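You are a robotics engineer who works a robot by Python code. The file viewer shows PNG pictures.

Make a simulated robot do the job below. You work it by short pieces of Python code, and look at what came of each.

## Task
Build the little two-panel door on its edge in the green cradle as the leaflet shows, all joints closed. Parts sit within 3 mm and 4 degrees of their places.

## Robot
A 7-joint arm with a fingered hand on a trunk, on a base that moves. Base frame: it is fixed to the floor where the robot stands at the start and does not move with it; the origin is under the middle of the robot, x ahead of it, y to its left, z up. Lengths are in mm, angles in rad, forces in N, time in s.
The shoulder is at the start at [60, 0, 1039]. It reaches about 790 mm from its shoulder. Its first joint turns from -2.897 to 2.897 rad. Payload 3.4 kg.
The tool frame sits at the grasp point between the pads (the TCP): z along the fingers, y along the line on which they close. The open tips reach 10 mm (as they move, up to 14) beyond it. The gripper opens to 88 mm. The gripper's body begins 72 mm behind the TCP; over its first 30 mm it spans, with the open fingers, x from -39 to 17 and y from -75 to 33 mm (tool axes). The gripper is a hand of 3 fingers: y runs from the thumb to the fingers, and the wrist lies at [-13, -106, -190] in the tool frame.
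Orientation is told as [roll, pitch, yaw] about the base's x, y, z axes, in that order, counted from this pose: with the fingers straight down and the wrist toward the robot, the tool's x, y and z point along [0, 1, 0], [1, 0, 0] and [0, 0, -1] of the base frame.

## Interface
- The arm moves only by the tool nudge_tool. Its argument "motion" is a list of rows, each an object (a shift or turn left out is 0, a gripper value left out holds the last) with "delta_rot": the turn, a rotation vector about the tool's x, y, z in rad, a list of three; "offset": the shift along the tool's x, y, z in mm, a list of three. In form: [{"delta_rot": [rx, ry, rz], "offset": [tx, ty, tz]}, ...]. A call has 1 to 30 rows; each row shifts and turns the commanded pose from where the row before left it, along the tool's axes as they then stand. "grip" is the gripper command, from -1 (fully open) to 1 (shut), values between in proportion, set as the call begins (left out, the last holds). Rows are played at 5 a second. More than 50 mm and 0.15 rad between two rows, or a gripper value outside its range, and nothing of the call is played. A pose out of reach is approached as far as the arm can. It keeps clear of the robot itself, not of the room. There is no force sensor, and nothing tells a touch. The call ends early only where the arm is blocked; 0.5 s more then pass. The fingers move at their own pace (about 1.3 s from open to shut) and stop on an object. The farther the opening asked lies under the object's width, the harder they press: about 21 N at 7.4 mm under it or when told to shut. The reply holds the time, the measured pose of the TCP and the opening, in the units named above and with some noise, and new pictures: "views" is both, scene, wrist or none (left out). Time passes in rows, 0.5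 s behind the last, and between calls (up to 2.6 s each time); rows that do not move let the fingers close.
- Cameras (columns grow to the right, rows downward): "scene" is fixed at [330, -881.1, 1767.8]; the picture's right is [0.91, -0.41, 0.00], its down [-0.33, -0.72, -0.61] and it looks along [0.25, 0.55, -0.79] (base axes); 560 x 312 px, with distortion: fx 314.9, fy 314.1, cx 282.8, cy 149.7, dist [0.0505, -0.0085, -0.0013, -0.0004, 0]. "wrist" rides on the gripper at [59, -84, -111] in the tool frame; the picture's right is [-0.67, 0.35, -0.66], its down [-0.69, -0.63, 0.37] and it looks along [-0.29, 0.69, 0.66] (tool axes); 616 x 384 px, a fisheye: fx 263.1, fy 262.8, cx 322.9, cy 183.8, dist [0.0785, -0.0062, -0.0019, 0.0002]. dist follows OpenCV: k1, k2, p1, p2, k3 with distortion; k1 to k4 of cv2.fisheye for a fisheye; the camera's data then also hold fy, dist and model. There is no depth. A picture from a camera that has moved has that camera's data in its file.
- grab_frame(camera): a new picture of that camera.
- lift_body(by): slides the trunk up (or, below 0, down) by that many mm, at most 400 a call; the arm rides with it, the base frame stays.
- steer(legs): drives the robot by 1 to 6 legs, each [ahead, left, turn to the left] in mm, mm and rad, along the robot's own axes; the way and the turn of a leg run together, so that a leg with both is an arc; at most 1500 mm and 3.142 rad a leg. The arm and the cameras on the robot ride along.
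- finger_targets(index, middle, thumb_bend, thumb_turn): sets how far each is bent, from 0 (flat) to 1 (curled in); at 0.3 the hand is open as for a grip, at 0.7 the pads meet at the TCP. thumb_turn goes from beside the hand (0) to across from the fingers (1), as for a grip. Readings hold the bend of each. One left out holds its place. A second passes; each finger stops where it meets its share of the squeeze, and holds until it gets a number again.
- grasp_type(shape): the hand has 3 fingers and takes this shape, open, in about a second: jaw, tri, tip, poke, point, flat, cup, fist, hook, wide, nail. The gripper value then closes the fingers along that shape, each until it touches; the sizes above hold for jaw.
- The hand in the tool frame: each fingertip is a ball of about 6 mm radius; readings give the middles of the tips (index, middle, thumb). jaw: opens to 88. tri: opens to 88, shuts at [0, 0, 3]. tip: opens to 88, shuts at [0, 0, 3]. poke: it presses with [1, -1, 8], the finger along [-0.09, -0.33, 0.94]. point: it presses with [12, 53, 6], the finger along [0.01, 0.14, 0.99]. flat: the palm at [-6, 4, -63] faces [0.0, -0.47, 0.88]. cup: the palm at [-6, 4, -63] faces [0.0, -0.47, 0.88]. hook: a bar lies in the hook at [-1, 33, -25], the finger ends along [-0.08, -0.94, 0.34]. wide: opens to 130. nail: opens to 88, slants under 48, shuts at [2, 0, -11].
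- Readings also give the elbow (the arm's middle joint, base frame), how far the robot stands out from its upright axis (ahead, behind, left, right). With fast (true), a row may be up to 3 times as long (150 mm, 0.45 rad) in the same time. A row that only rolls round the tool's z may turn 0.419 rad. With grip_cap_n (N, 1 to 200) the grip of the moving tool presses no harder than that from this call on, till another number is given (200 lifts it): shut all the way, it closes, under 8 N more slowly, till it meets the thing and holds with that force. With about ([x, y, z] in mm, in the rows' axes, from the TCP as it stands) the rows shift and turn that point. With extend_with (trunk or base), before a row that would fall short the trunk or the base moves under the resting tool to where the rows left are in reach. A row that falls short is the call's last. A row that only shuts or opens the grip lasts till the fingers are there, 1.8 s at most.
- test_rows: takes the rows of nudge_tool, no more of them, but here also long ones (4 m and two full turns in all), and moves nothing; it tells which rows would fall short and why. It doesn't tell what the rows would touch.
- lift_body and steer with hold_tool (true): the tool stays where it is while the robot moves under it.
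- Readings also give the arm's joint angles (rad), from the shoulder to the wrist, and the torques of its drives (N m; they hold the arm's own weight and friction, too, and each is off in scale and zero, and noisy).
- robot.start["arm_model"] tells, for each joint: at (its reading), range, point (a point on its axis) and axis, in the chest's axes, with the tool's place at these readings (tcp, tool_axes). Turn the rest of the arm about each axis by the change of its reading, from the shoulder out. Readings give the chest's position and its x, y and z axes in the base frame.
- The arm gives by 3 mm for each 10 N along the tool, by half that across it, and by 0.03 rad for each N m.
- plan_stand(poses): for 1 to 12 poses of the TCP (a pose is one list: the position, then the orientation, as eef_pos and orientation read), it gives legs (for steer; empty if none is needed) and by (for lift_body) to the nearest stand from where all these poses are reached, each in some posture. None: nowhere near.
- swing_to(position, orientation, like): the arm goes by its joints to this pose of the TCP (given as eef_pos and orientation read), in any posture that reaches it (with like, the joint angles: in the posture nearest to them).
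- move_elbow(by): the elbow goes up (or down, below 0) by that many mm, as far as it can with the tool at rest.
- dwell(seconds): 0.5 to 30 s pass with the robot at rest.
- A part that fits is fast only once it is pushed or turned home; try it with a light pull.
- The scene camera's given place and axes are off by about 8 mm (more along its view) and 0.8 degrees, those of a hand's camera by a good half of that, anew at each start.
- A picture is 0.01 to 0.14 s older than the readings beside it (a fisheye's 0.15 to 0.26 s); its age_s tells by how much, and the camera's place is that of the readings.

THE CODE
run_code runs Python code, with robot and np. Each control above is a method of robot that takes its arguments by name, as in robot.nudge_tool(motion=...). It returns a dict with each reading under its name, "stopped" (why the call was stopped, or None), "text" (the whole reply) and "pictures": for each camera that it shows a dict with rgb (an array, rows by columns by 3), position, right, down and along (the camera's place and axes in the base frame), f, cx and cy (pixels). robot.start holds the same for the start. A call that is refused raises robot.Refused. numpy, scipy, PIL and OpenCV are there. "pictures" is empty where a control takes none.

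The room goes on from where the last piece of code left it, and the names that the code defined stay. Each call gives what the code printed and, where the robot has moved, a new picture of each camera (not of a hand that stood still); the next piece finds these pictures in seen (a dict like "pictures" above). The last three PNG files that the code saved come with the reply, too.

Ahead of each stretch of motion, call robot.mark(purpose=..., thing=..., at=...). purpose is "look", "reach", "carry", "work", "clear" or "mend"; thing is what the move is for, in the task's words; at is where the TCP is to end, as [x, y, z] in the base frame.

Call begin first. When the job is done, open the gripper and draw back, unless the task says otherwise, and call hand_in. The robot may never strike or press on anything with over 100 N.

Request:
begin()

```text
The code runs in /workdir/runs/start0.
t: 0.0
eef_pos: [188.3, -325.3, 1141.6]
orientation: [0.0, -0.002, 0.0]
width: 87.3
shape: jaw
bend: [0.3, 0.3, 0.3, 0.97]
fingertips: [[5.2, 49.3, 2.3], [-9.1, 49.9, 2.9], [0.7, -50.0, 1.3]]
joint angles: [-0.243, -0.52, -1.295, 1.606, 0.068, 1.365, -1.1]
joint torques: [-0.24, 3.1, 2.36, -4.51, 0.46, -0.13, -0.07]
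elbow: [-50.8, -64.2, 1270.9]
trunk travel left (down, up): [-512.0, 78.0]
robot x, y, heading: [3.8, 2.4, 0.003]
stands out: [251.0, 245.0, 238.0, 385.0]
chest position: [-0.9, 0.0, 1038.7]
chest axes: [[1.0, 0.0, 0.001], [0.0, 1.0, 0.0], [-0.001, 0.0, 1.0]]
at 0 s; pictures: scene, wrist
```

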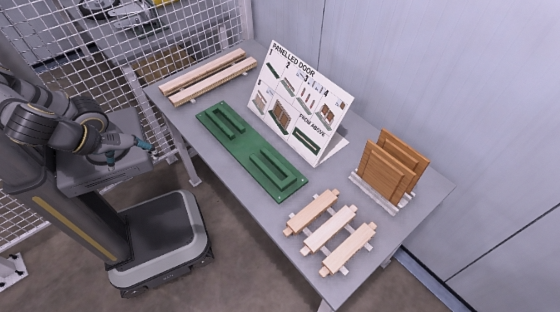

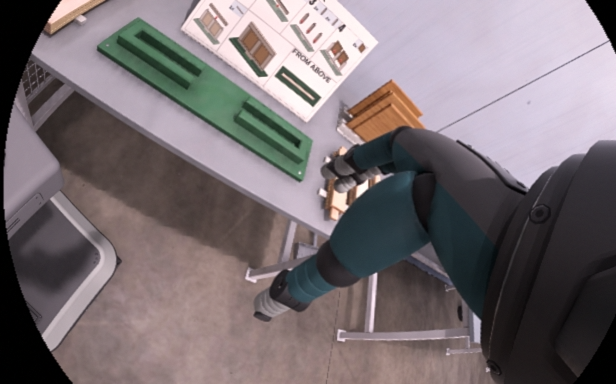

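```python
import numpy as np, cv2, os
from PIL import Image
print(robot.start.keys())
print(robot.start['text'])
for k,v in robot.start['pictures'].items():
    print(k, {a:(b if a!='rgb' else b.shape) for a,b in v.items()})
print(robot.start['arm_model'])
s=robot.start['pictures']['scene']['rgb']
Image.fromarray(s).resize((560*3,312*3),Image.LANCZOS).save('s0.png')
w=robot.start['pictures']['wrist']['rgb']
Image.fromarray(w).resize((616*3,384*3),Image.LANCZOS).save('w0.png')
```

```text
dict_keys(['stopped', 'text', 't', 'eef_pos', 'orientation', 'width', 'shape', 'bend', 'fingertips', 'joint angles', 'joint torques', 'elbow', 'trunk travel left (down, up)', 'robot x, y, heading', 'stands out', 'chest position', 'chest axes', 'pictures', 'arm_model'])
t: 0.0
eef_pos: [188.3, -325.3, 1141.6]
orientation: [0.0, -0.002, 0.0]
width: 87.3
shape: jaw
bend: [0.3, 0.3, 0.3, 0.97]
fingertips: [[5.2, 49.3, 2.3], [-9.1, 49.9, 2.9], [0.7, -50.0, 1.3]]
joint angles: [-0.243, -0.52, -1.295, 1.606, 0.068, 1.365, -1.1]
joint torques: [-0.24, 3.1, 2.36, -4.51, 0.46, -0.13, -0.07]
elbow: [-50.8, -64.2, 1270.9]
trunk travel left (down, up): [-512.0, 78.0]
robot x, y, heading: [3.8, 2.4, 0.003]
stands out: [251.0, 245.0, 238.0, 385.0]
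chest position: [-0.9, 0.0, 1038.7]
chest axes: [[1.0, 0.0, 0.001], [0.0, 1.0, 0.0], [-0.001, 0.0, 1.0]]
scene {'position': array([ 330. , -881.1, 1767.8]), 'right': array([ 0.9098, -0.415 ,  0.    ]), 'down': array([-0.329 , -0.7213, -0.6095]), 'along': array([ 0.2529,  0.5546, -0.7928]), 'f': 314.9, 'cx': 282.8, 'cy': 149.7, 'fy': 314.1, 'dist': array([ 0.0505, -0.0085, -0.0013, -0.0004,  0.    ]), 'model': 'radial', 'age_s': 0.102, 'rgb': (312, 560, 3)}
wrist {'position': array([ 101.4, -266. , 1252. ]), 'right': array([ 0.3477, -0.6699,  0.656 ]), 'down': array([-0.6283, -0.6859, -0.3673]), 'along': array([ 0.696 , -0.2844, -0.6594]), 'f': 263.1, 'cx': 322.9, 'cy': 183.8, 'fy': 262.8, 'dist': array([ 0.0785, -0.0062, -0.0019,  0.0002]), 'model': 'fisheye', 'age_s': 0.23, 'rgb': (384, 616, 3)}
{'at': [-0.24312, -0.51993, -1.29538, 1.6064, 0.06807, 1.36485, -1.09991], 'range': [[-2.86234, 2.86234], [-1.46608, 2.05949], [-2.56563, 2.56563], [0.03491, 2.56563], [-2.86234, 2.86234], [-2.00713, 2.00713], [-3.00197, 3.00197]], 'point': [[60.9, 0.0, -153.2], [61.1, 0.0, 0.3], [23.5, -9.4, 68.1], [-48.4, -61.2, 231.0], [-16.8, -153.1, 271.2], [84.1, -337.3, 293.1], [126.2, -337.3, 237.1]], 'axis': [[-0.001, 0.0, -1.0], [-0.2408, 0.9706, 0.0003], [-0.4812, -0.1196, 0.8684], [0.7456, 0.4651, 0.4773], [0.4779, -0.8723, 0.1035], [0.7122, 0.4537, 0.5356], [0.601, 0.0, -0.7992]], 'slides': [False, False, False, False, False, False, False], 'tcp': [189.8, -324.7, 103.2], 'tool_axes': [[0.0, 1.0, 0.0], [1.0, 0.0, -0.001], [-0.001, 0.0, -1.0]]}
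at 0 s; pictures: s0.png, w0.png
```

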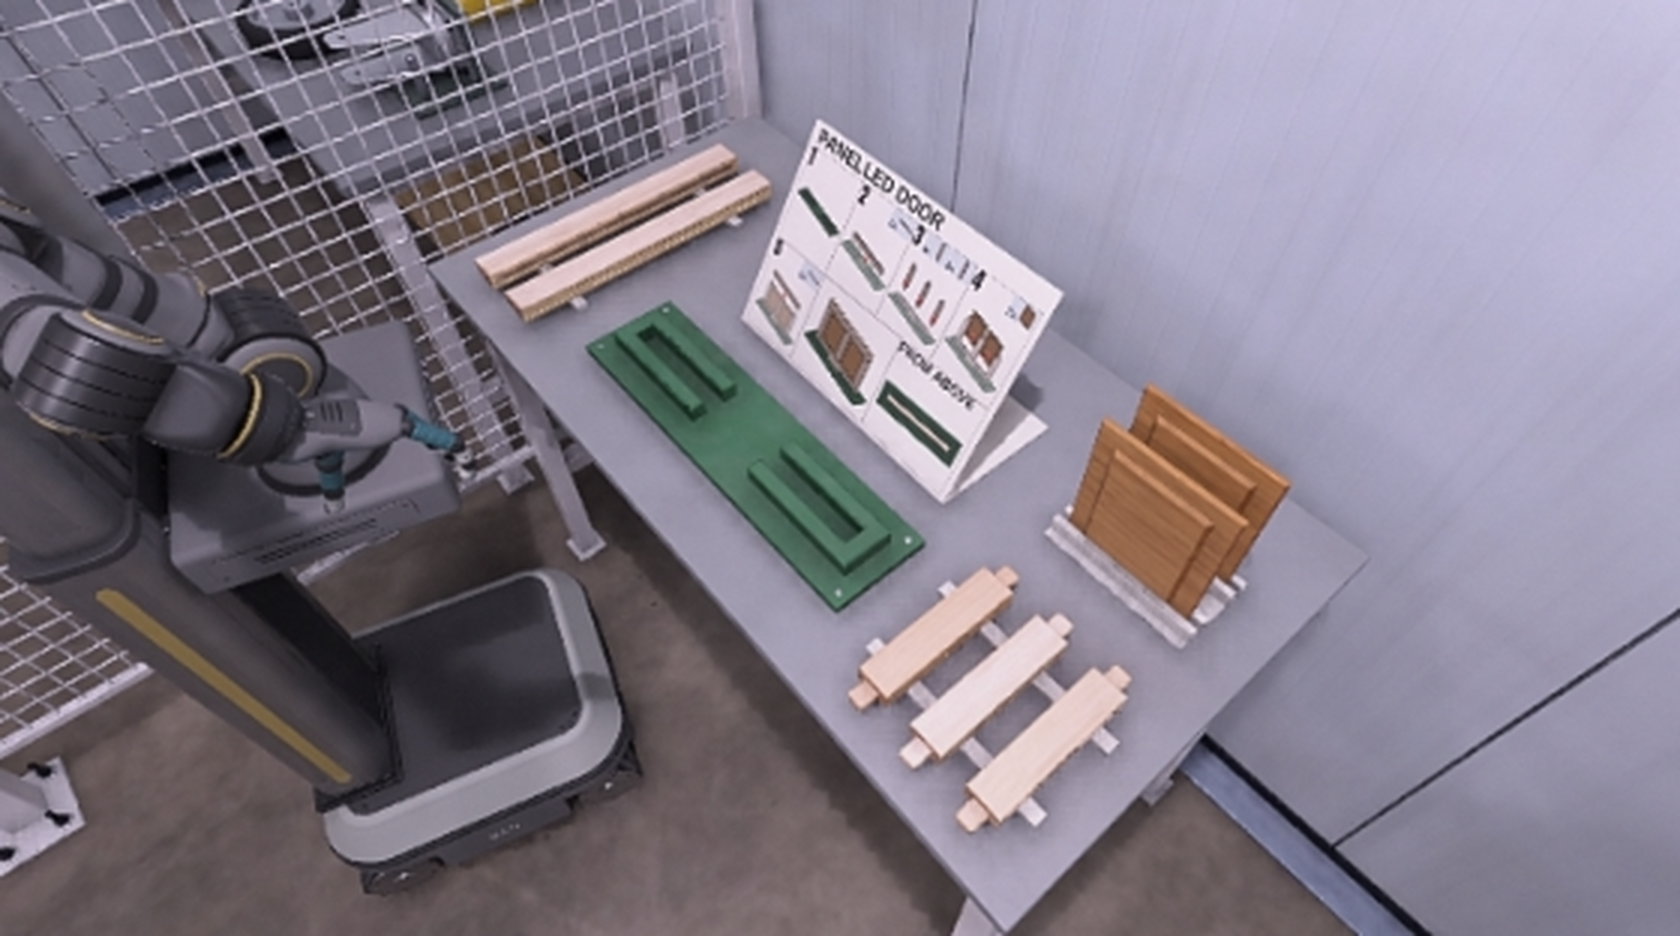

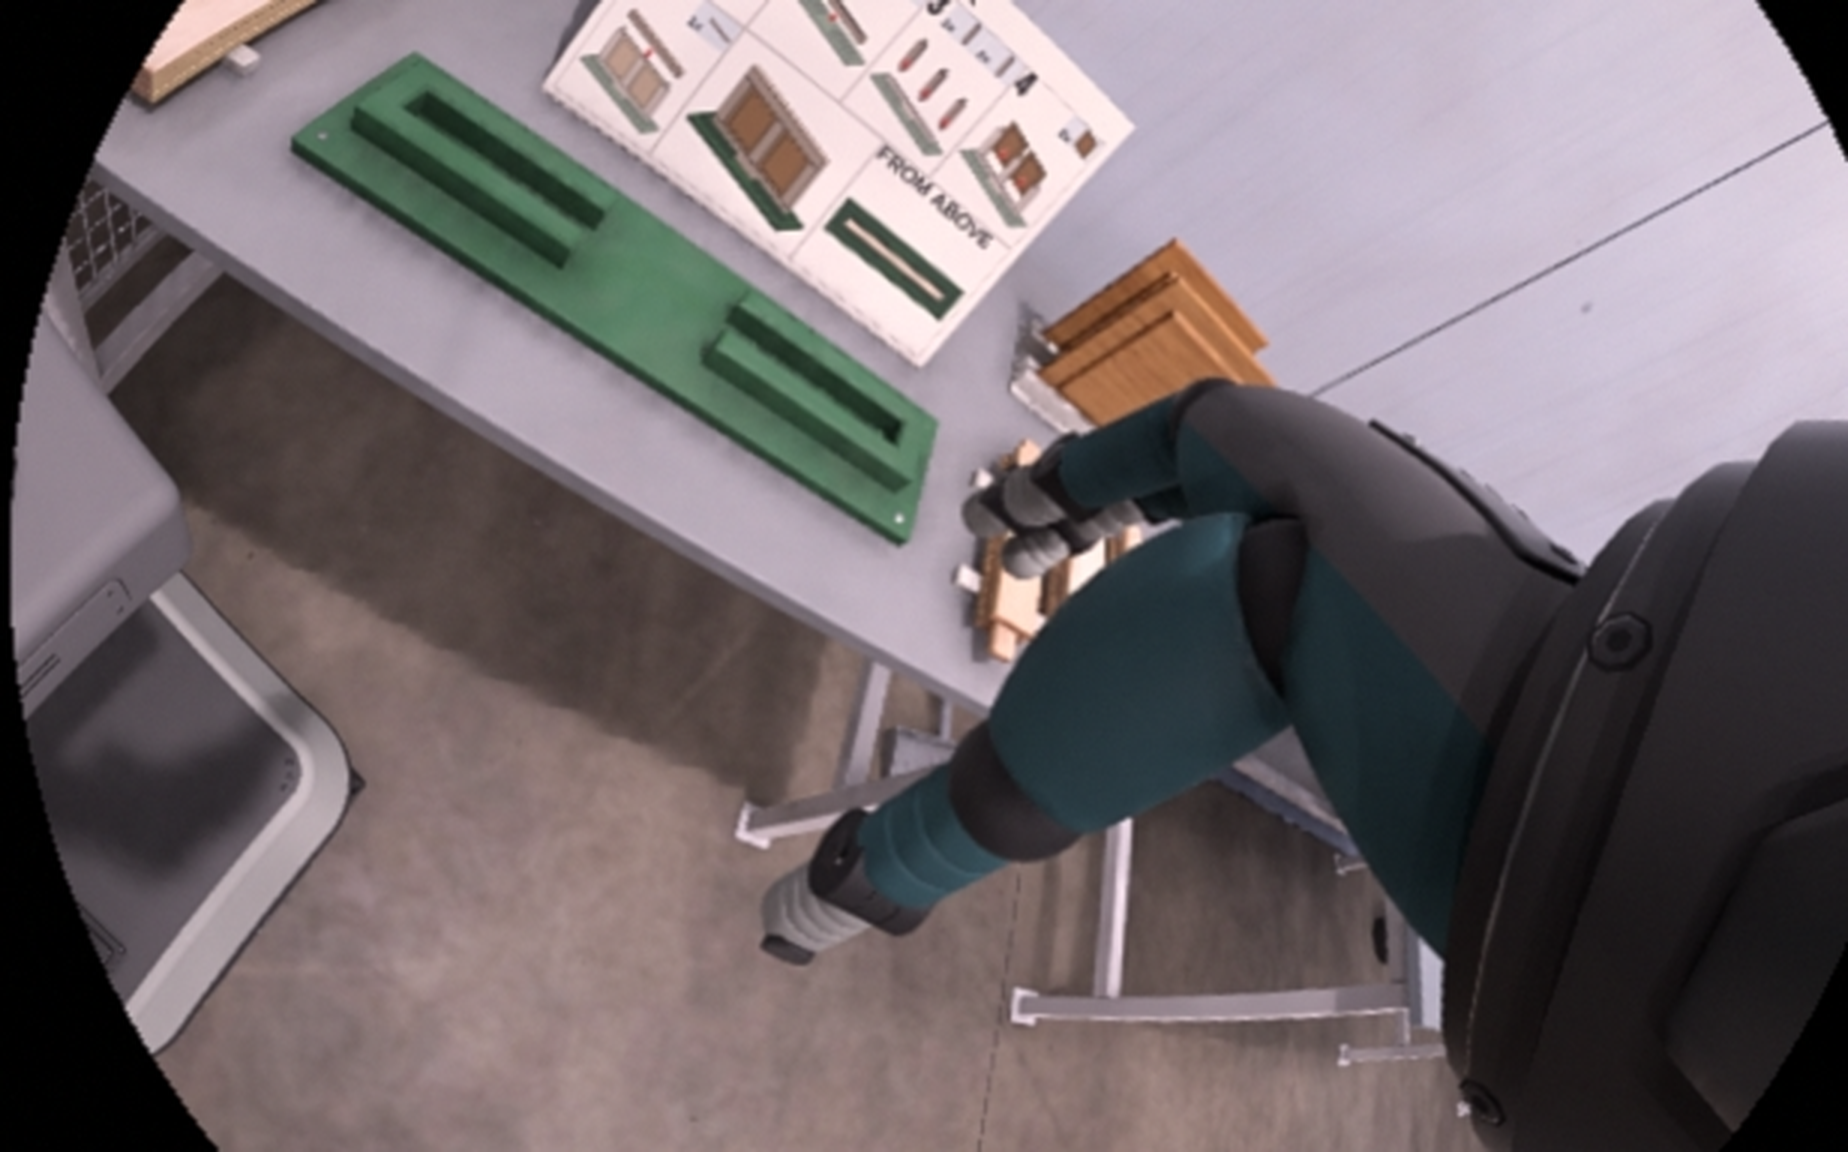

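```python
def grab(cam,n=8):
    ims=[];p=None
    for i in range(n):
        r=robot.grab_frame(camera=cam)
        p=r['pictures'][cam]
        ims.append(p['rgb'].astype(np.float32))
    q=dict(p); q['rgb']=np.mean(ims,0); q['ims']=ims
    return q,r
S0,r=grab('scene',12)
print(r['text'])
W0,r=grab('wrist',12)
print(r['text'])
print(np.std(S0['ims'],0).mean(),np.std(W0['ims'],0).mean())
def crop(p,x0,y0,x1,y1,k,name,grid=False):
    im=p['rgb'] if isinstance(p,dict) else p
    im=np.clip(im,0,255).astype(np.float32)
    c=im[y0:y1,x0:x1]
    c=cv2.resize(c,None,fx=k,fy=k,interpolation=cv2.INTER_CUBIC)
    c=np.clip(c,0,255).astype(np.uint8).copy()
    if grid:
        for x in range((x0+grid-1)//grid*grid,x1,grid):
            X=int((x-x0+0.5)*k); cv2.line(c,(X,0),(X,8),(255,0,0),1); cv2.putText(c,str(x),(X+2,20),cv2.FONT_HERSHEY_SIMPLEX,0.4,(255,0,0),1)
        for y in range((y0+grid-1)//grid*grid,y1,grid):
            Y=int((y-y0+0.5)*k); cv2.line(c,(0,Y),(8,Y),(255,0,0),1); cv2.putText(c,str(y),(10,Y+4),cv2.FONT_HERSHEY_SIMPLEX,0.4,(255,0,0),1)
    Image.fromarray(c).save(name)
    return c
crop(S0,240,35,365,175,8,'a.png')
crop(W0,175,0,385,130,7,'b.png')
```

```text
taken
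taken
0.7165234 5.640306
at 0 s; pictures: a.png, b.png
```

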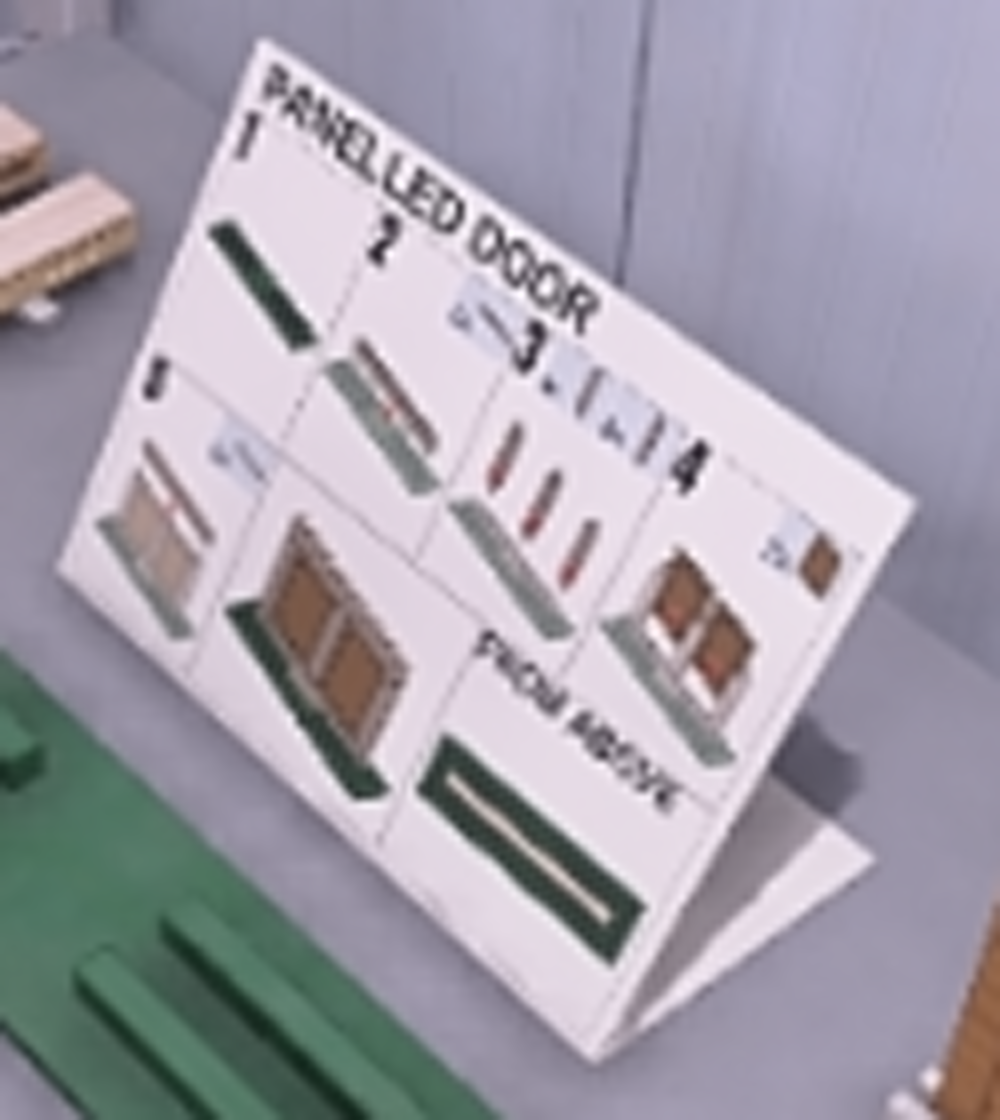

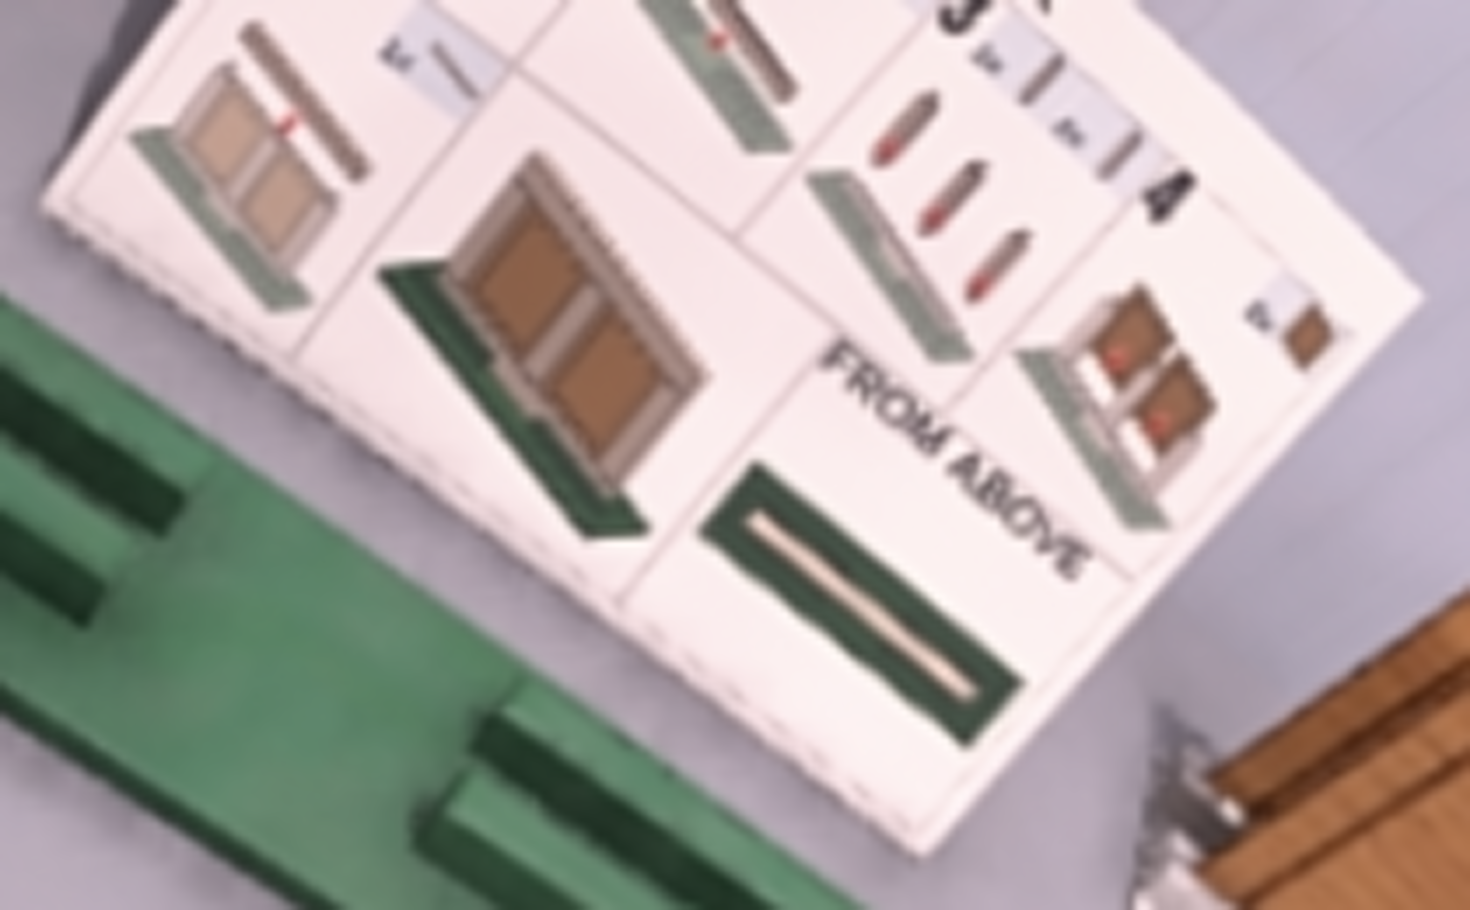

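```python
crop(S0,150,40,270,115,12,'a.png',10)
crop(S0,275,180,385,285,12,'b.png',10)
crop(S0,340,120,440,222,12,'c.png',10)
```

```text
at 0 s; pictures: a.png, b.png, c.png
```

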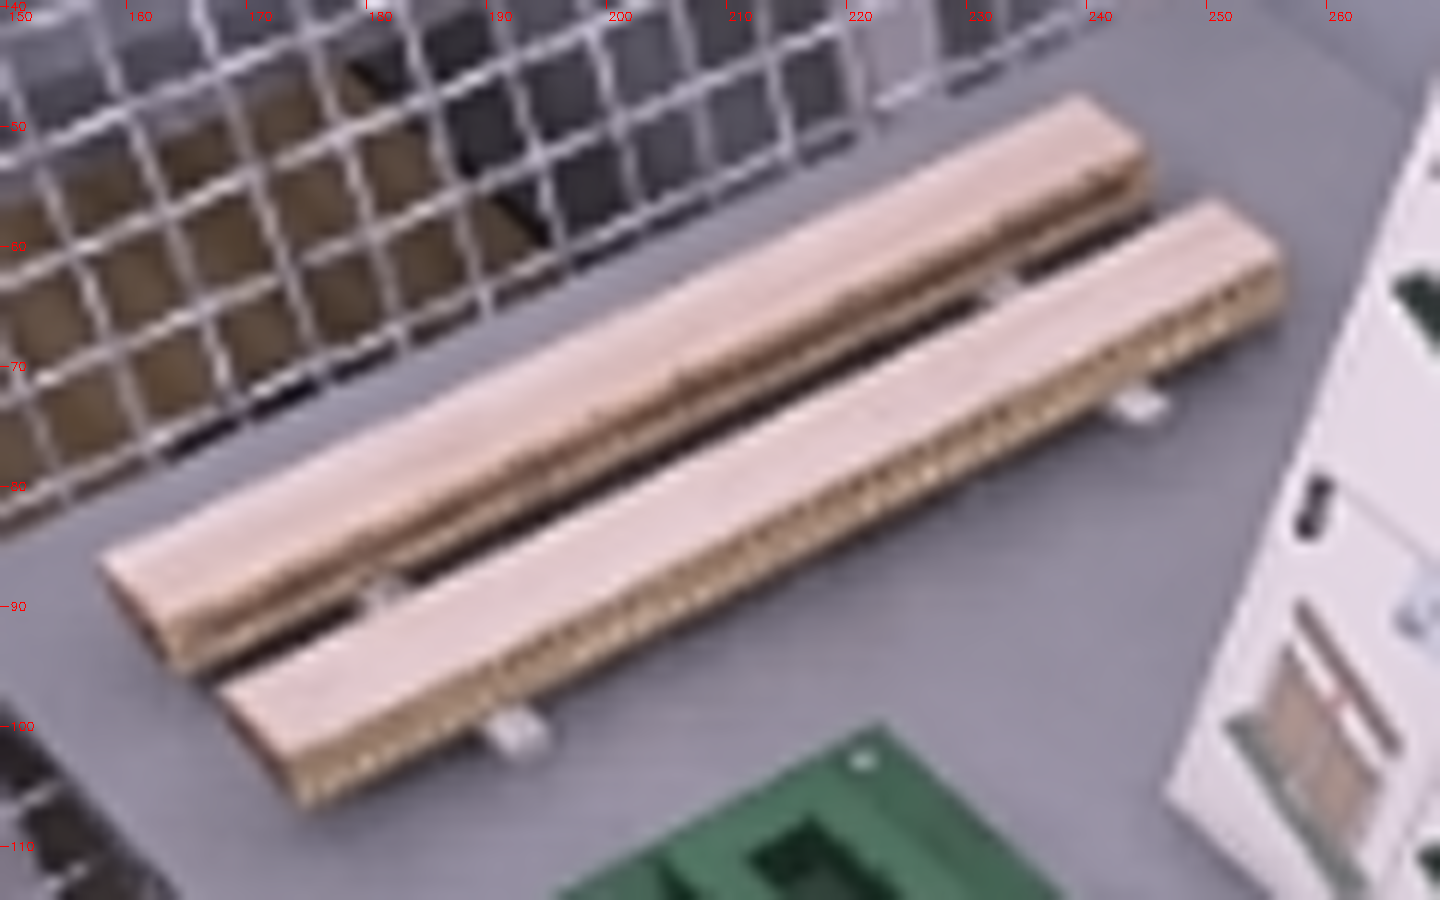

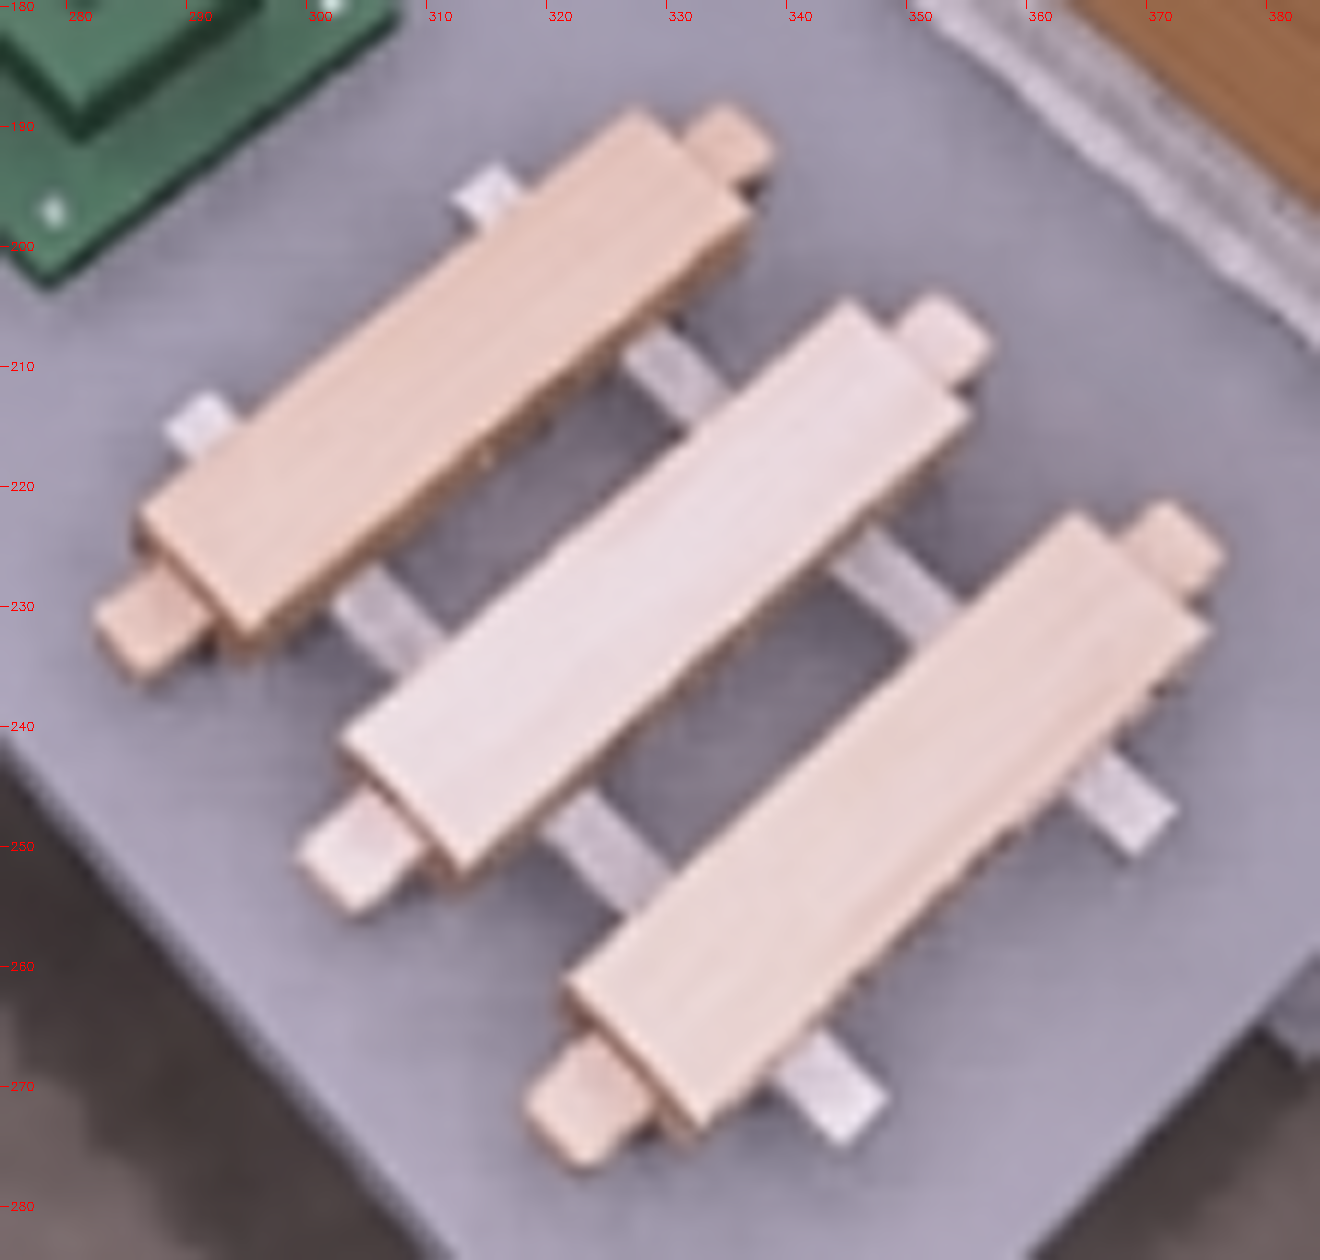

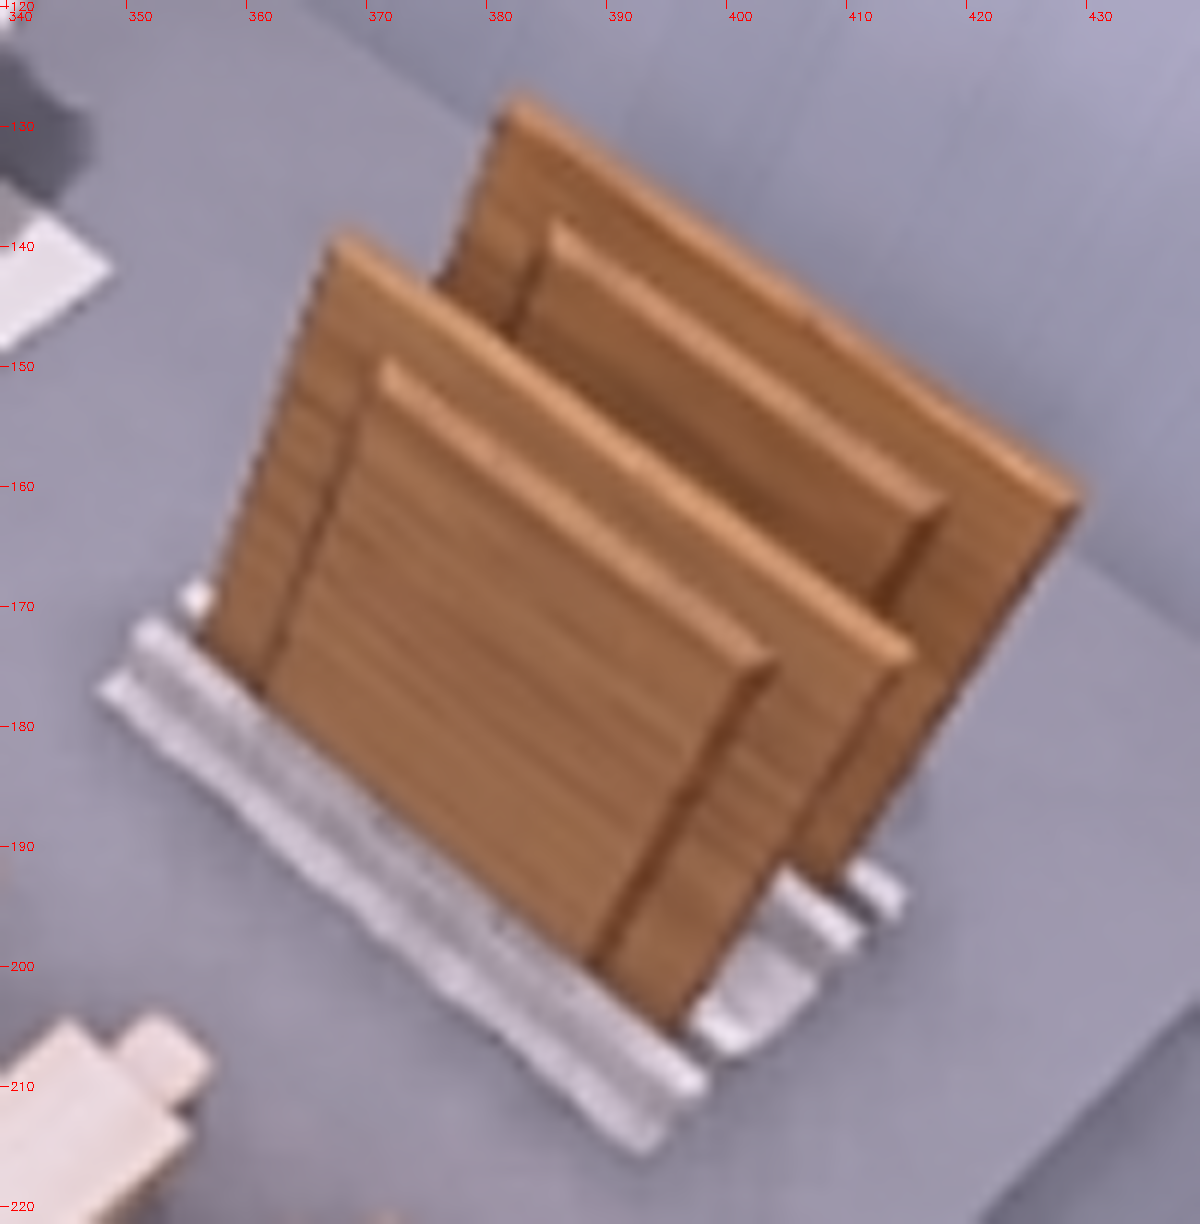

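```python
from scipy.spatial.transform import Rotation as Rot
from scipy.optimize import least_squares
def camR(p): 
    M=np.array([p['right'],p['down'],p['along']],float).T
    u,s,vt=np.linalg.svd(M); return u@vt
def proj(p,X):
    X=np.atleast_2d(np.asarray(X,float)); Y=(X-p['position'])@camR(p)
    d=p['dist']
    if p['model']=='fisheye':
        r=np.hypot(Y[:,0],Y[:,1]); th=np.arctan2(r,Y[:,2])
        td=th*(1+d[0]*th**2+d[1]*th**4+d[2]*th**6+d[3]*th**8)
        s=td/np.maximum(r,1e-9); x=Y[:,0]*s; y=Y[:,1]*s
    else:
        a=Y[:,0]/Y[:,2]; b=Y[:,1]/Y[:,2]; r2=a*a+b*b
        k=1+d[0]*r2+d[1]*r2**2+d[4]*r2**3
        x=a*k+2*d[2]*a*b+d[3]*(r2+2*a*a); y=b*k+d[2]*(r2+2*b*b)+2*d[3]*a*b
    return np.c_[p['f']*x+p['cx'],p['fy']*y+p['cy']]
def ray(p,uv):
    uv=np.atleast_2d(np.asarray(uv,float)); d=p['dist']
    x=(uv[:,0]-p['cx'])/p['f']; y=(uv[:,1]-p['cy'])/p['fy']
    if p['model']=='fisheye':
        td=np.hypot(x,y); th=td.copy()
        for i in range(20):
            f=th*(1+d[0]*th**2+d[1]*th**4+d[2]*th**6+d[3]*th**8)-td
            g=1+3*d[0]*th**2+5*d[1]*th**4+7*d[2]*th**6+9*d[3]*th**8
            th-=f/g
        s=np.sin(th)/np.maximum(td,1e-9); v=np.c_[x*s,y*s,np.cos(th)]
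    else:
        a=x.copy(); b=y.copy()
        for i in range(30):
            r2=a*a+b*b; k=1+d[0]*r2+d[1]*r2**2+d[4]*r2**3
            a,b=(x-2*d[2]*a*b-d[3]*(r2+2*a*a))/k,(y-d[2]*(r2+2*b*b)-2*d[3]*a*b)/k
        v=np.c_[a,b,np.ones_like(a)]; v/=np.linalg.norm(v,axis=1)[:,None]
    return v@camR(p).T
def onz(p,uv,z):
    v=ray(p,uv); t=(z-p['position'][2])/v[:,2]
    return p['position']+v*t[:,None]
def tri(obs):
    A=np.zeros((3,3)); b=np.zeros(3)
    for p,uv in obs:
        v=ray(p,uv)[0]; M=np.eye(3)-np.outer(v,v); A+=M; b+=M@p['position']
    X=np.linalg.solve(A,b)
    return X,[np.round(proj(p,X)[0]-uv,2) for p,uv in obs]
np.set_printoptions(precision=2,suppress=True,linewidth=160)
crop(S0,190,95,315,210,11,'a.png',10)
crop(W0,90,10,220,110,11,'b.png',10)
crop(W0,215,80,345,200,11,'c.png',10)
```

```text
at 0 s; pictures: a.png, b.png, c.png
```

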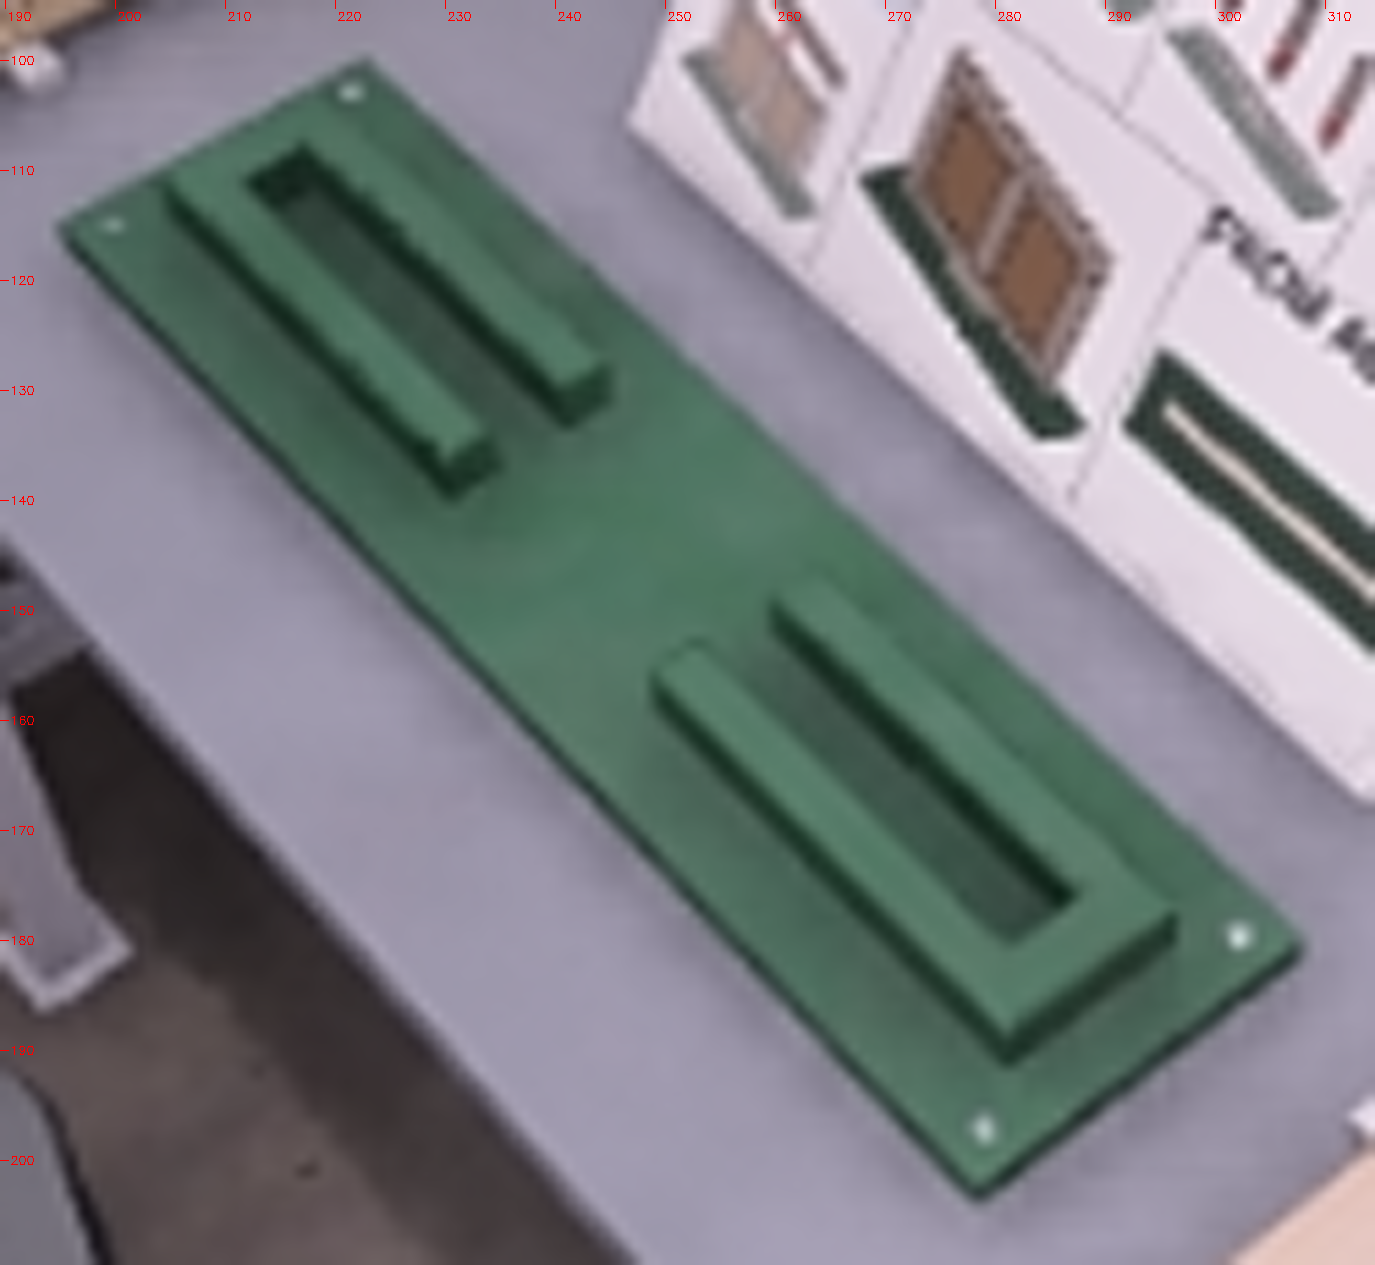

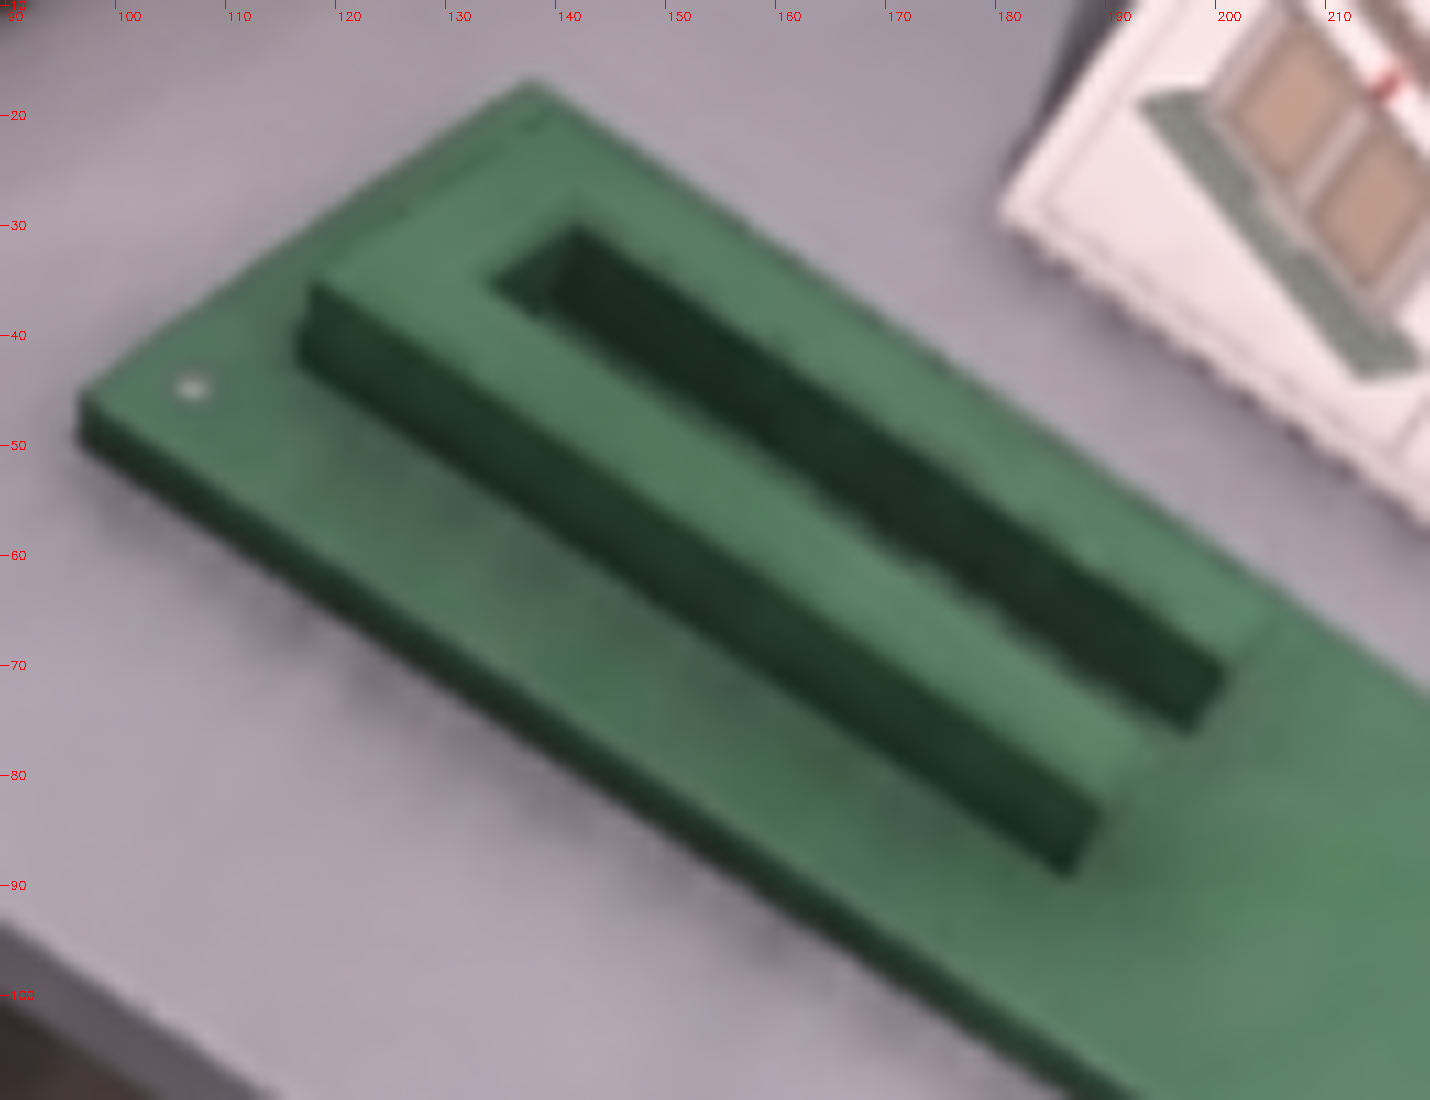

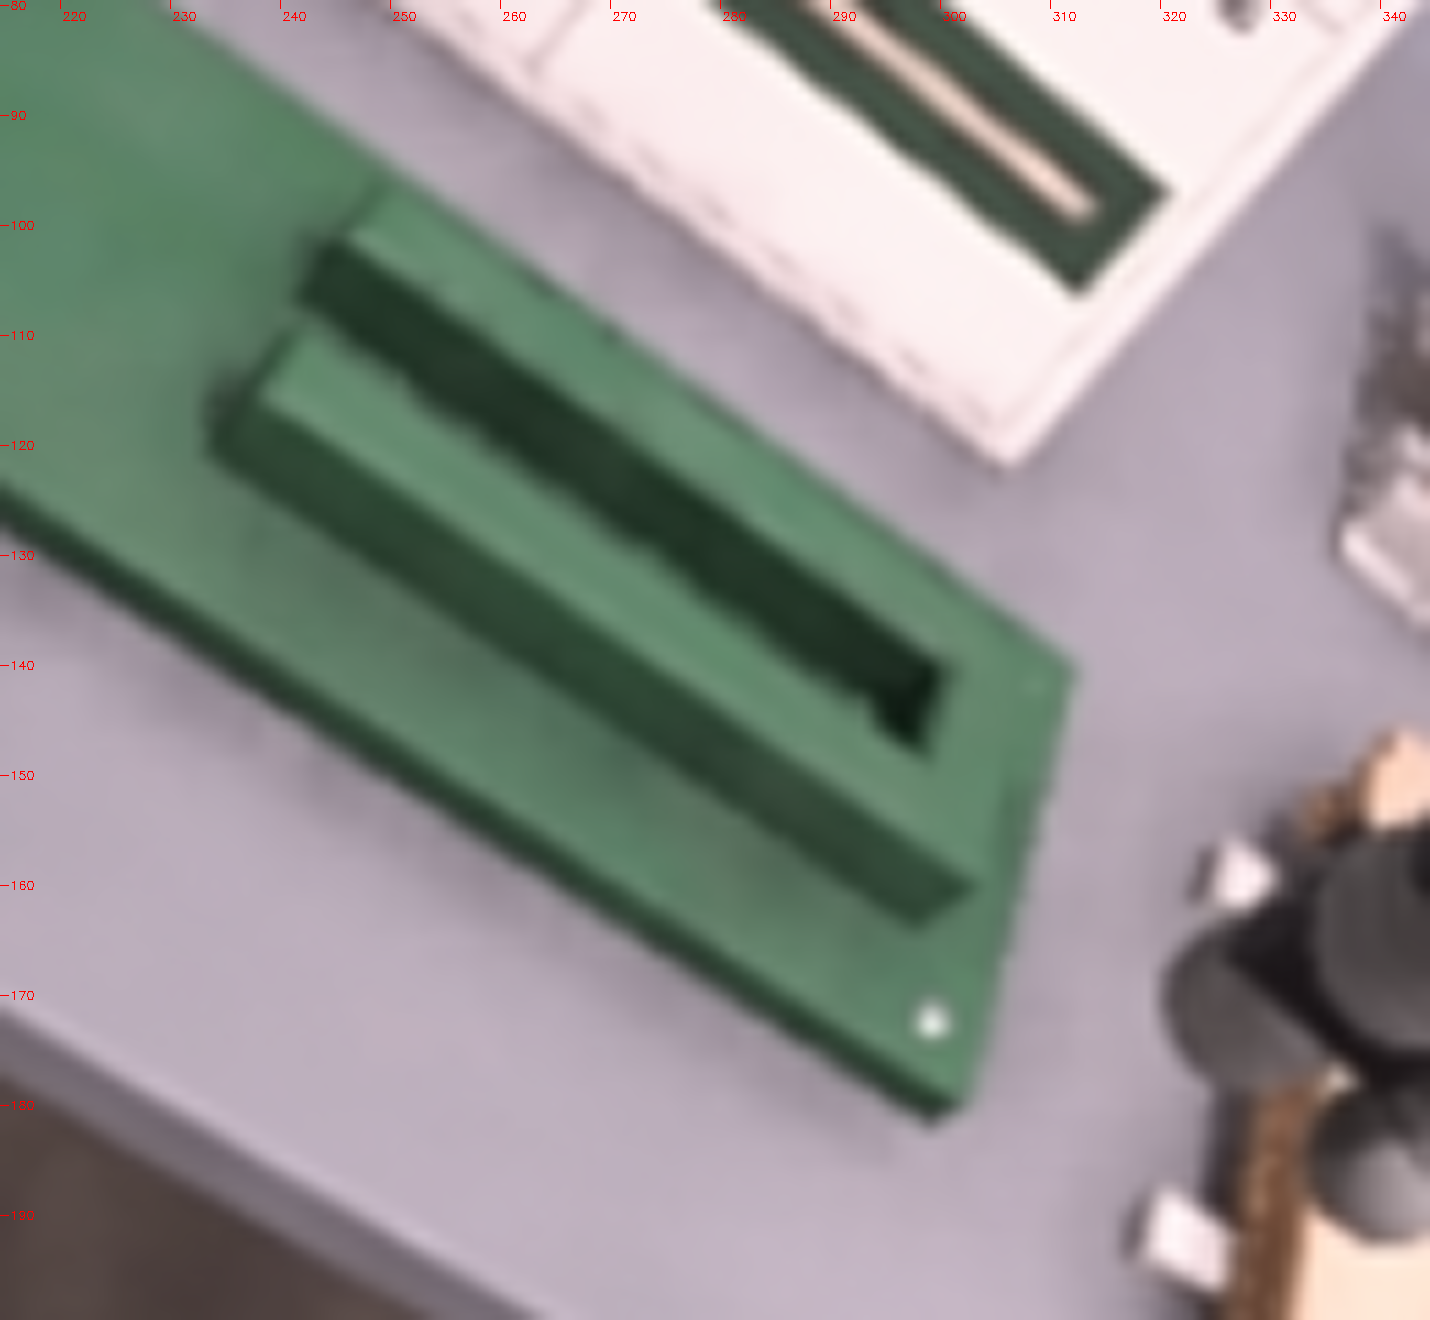

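```python
def px(x0,y0,k,X,Y): return np.array([x0+X/k-0.5,y0+Y/k-0.5])
sa=lambda X,Y:px(190,95,11,X,Y); wb=lambda X,Y:px(90,10,11,X,Y); wc=lambda X,Y:px(215,80,11,X,Y)
pairs={'screwNL':(sa(114,224),wb(192,388)),'screwNR':(sa(984,1129),wc(932,1021)),
'cNL':(sa(57,226),wb(80,393)),'cFL':(sa(366,57),wb(533,75)),'cFR':(sa(1305,942),wc(1077,664)),'cNR':(sa(980,1186),wc(968,1103)),
'inLN':(sa(244,181),wb(488,281)),'inLF':(sa(303,143),wb(577,222)),'inRN':(sa(1012,944),wc(928,758)),'inRF':(sa(1082,892),wc(948,661)),
'leafL':(sa(626,122),wb(997,213)),'leafR':(px(240,35,8,597,1065),wc(1010,470)),'leafTR':(px(240,35,8,917,500),px(175,0,7,1427,296)),
'oRN':(sa(1008,1040),wc(975,884))}
for k,(a,b) in pairs.items():
    X,e=tri([(S0,a),(W0,b)]); print(k,X,e)
```

```text
screwNL [397.39 101.01 811.92] [array([-0.08, -0.57]), array([0.13, 1.17])]
screwNR [ 539.89 -389.86  805.61] [array([ 0.12, -0.34]), array([-0.05,  0.51])]
cNL [377.67 109.   812.55] [array([-0.1 , -0.72]), array([0.19, 1.49])]
cFL [512.16 148.53 812.91] [array([-0.13, -0.61]), array([0.14, 1.13])]
cFR [ 664.15 -368.89  804.5 ] [array([ 0.12, -0.54]), array([-0.07,  0.72])]
cNR [ 530.72 -407.33  804.88] [array([ 0.12, -0.33]), array([-0.05,  0.48])]
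inLN [445.77  78.53 836.15] [array([-0.1 , -0.67]), array([0.13, 1.33])]
inLF [471.15  85.01 838.09] [array([-0.06, -0.37]), array([0.07, 0.72])]
inRN [ 568.59 -347.54  833.44] [array([ 0.06, -0.22]), array([-0.03,  0.33])]
inRF [ 597.61 -337.91  831.9 ] [array([ 0.06, -0.27]), array([-0.04,  0.4 ])]
leafL [594.82  78.69 804.58] [array([-0.04, -0.32]), array([0.03, 0.55])]
leafR [ 712.36 -325.04  795.2 ] [array([ 0.05, -0.32]), array([-0.04,  0.41])]
leafTR [ 853.99 -287.48 1061.9 ] [array([0.  , 0.07]), array([ 0.01, -0.08])]
oRN [ 555.39 -374.69  828.03] [array([ 0.19, -0.65]), array([-0.09,  0.96])]
at 0 s; pictures: none, as the robot has not moved
```

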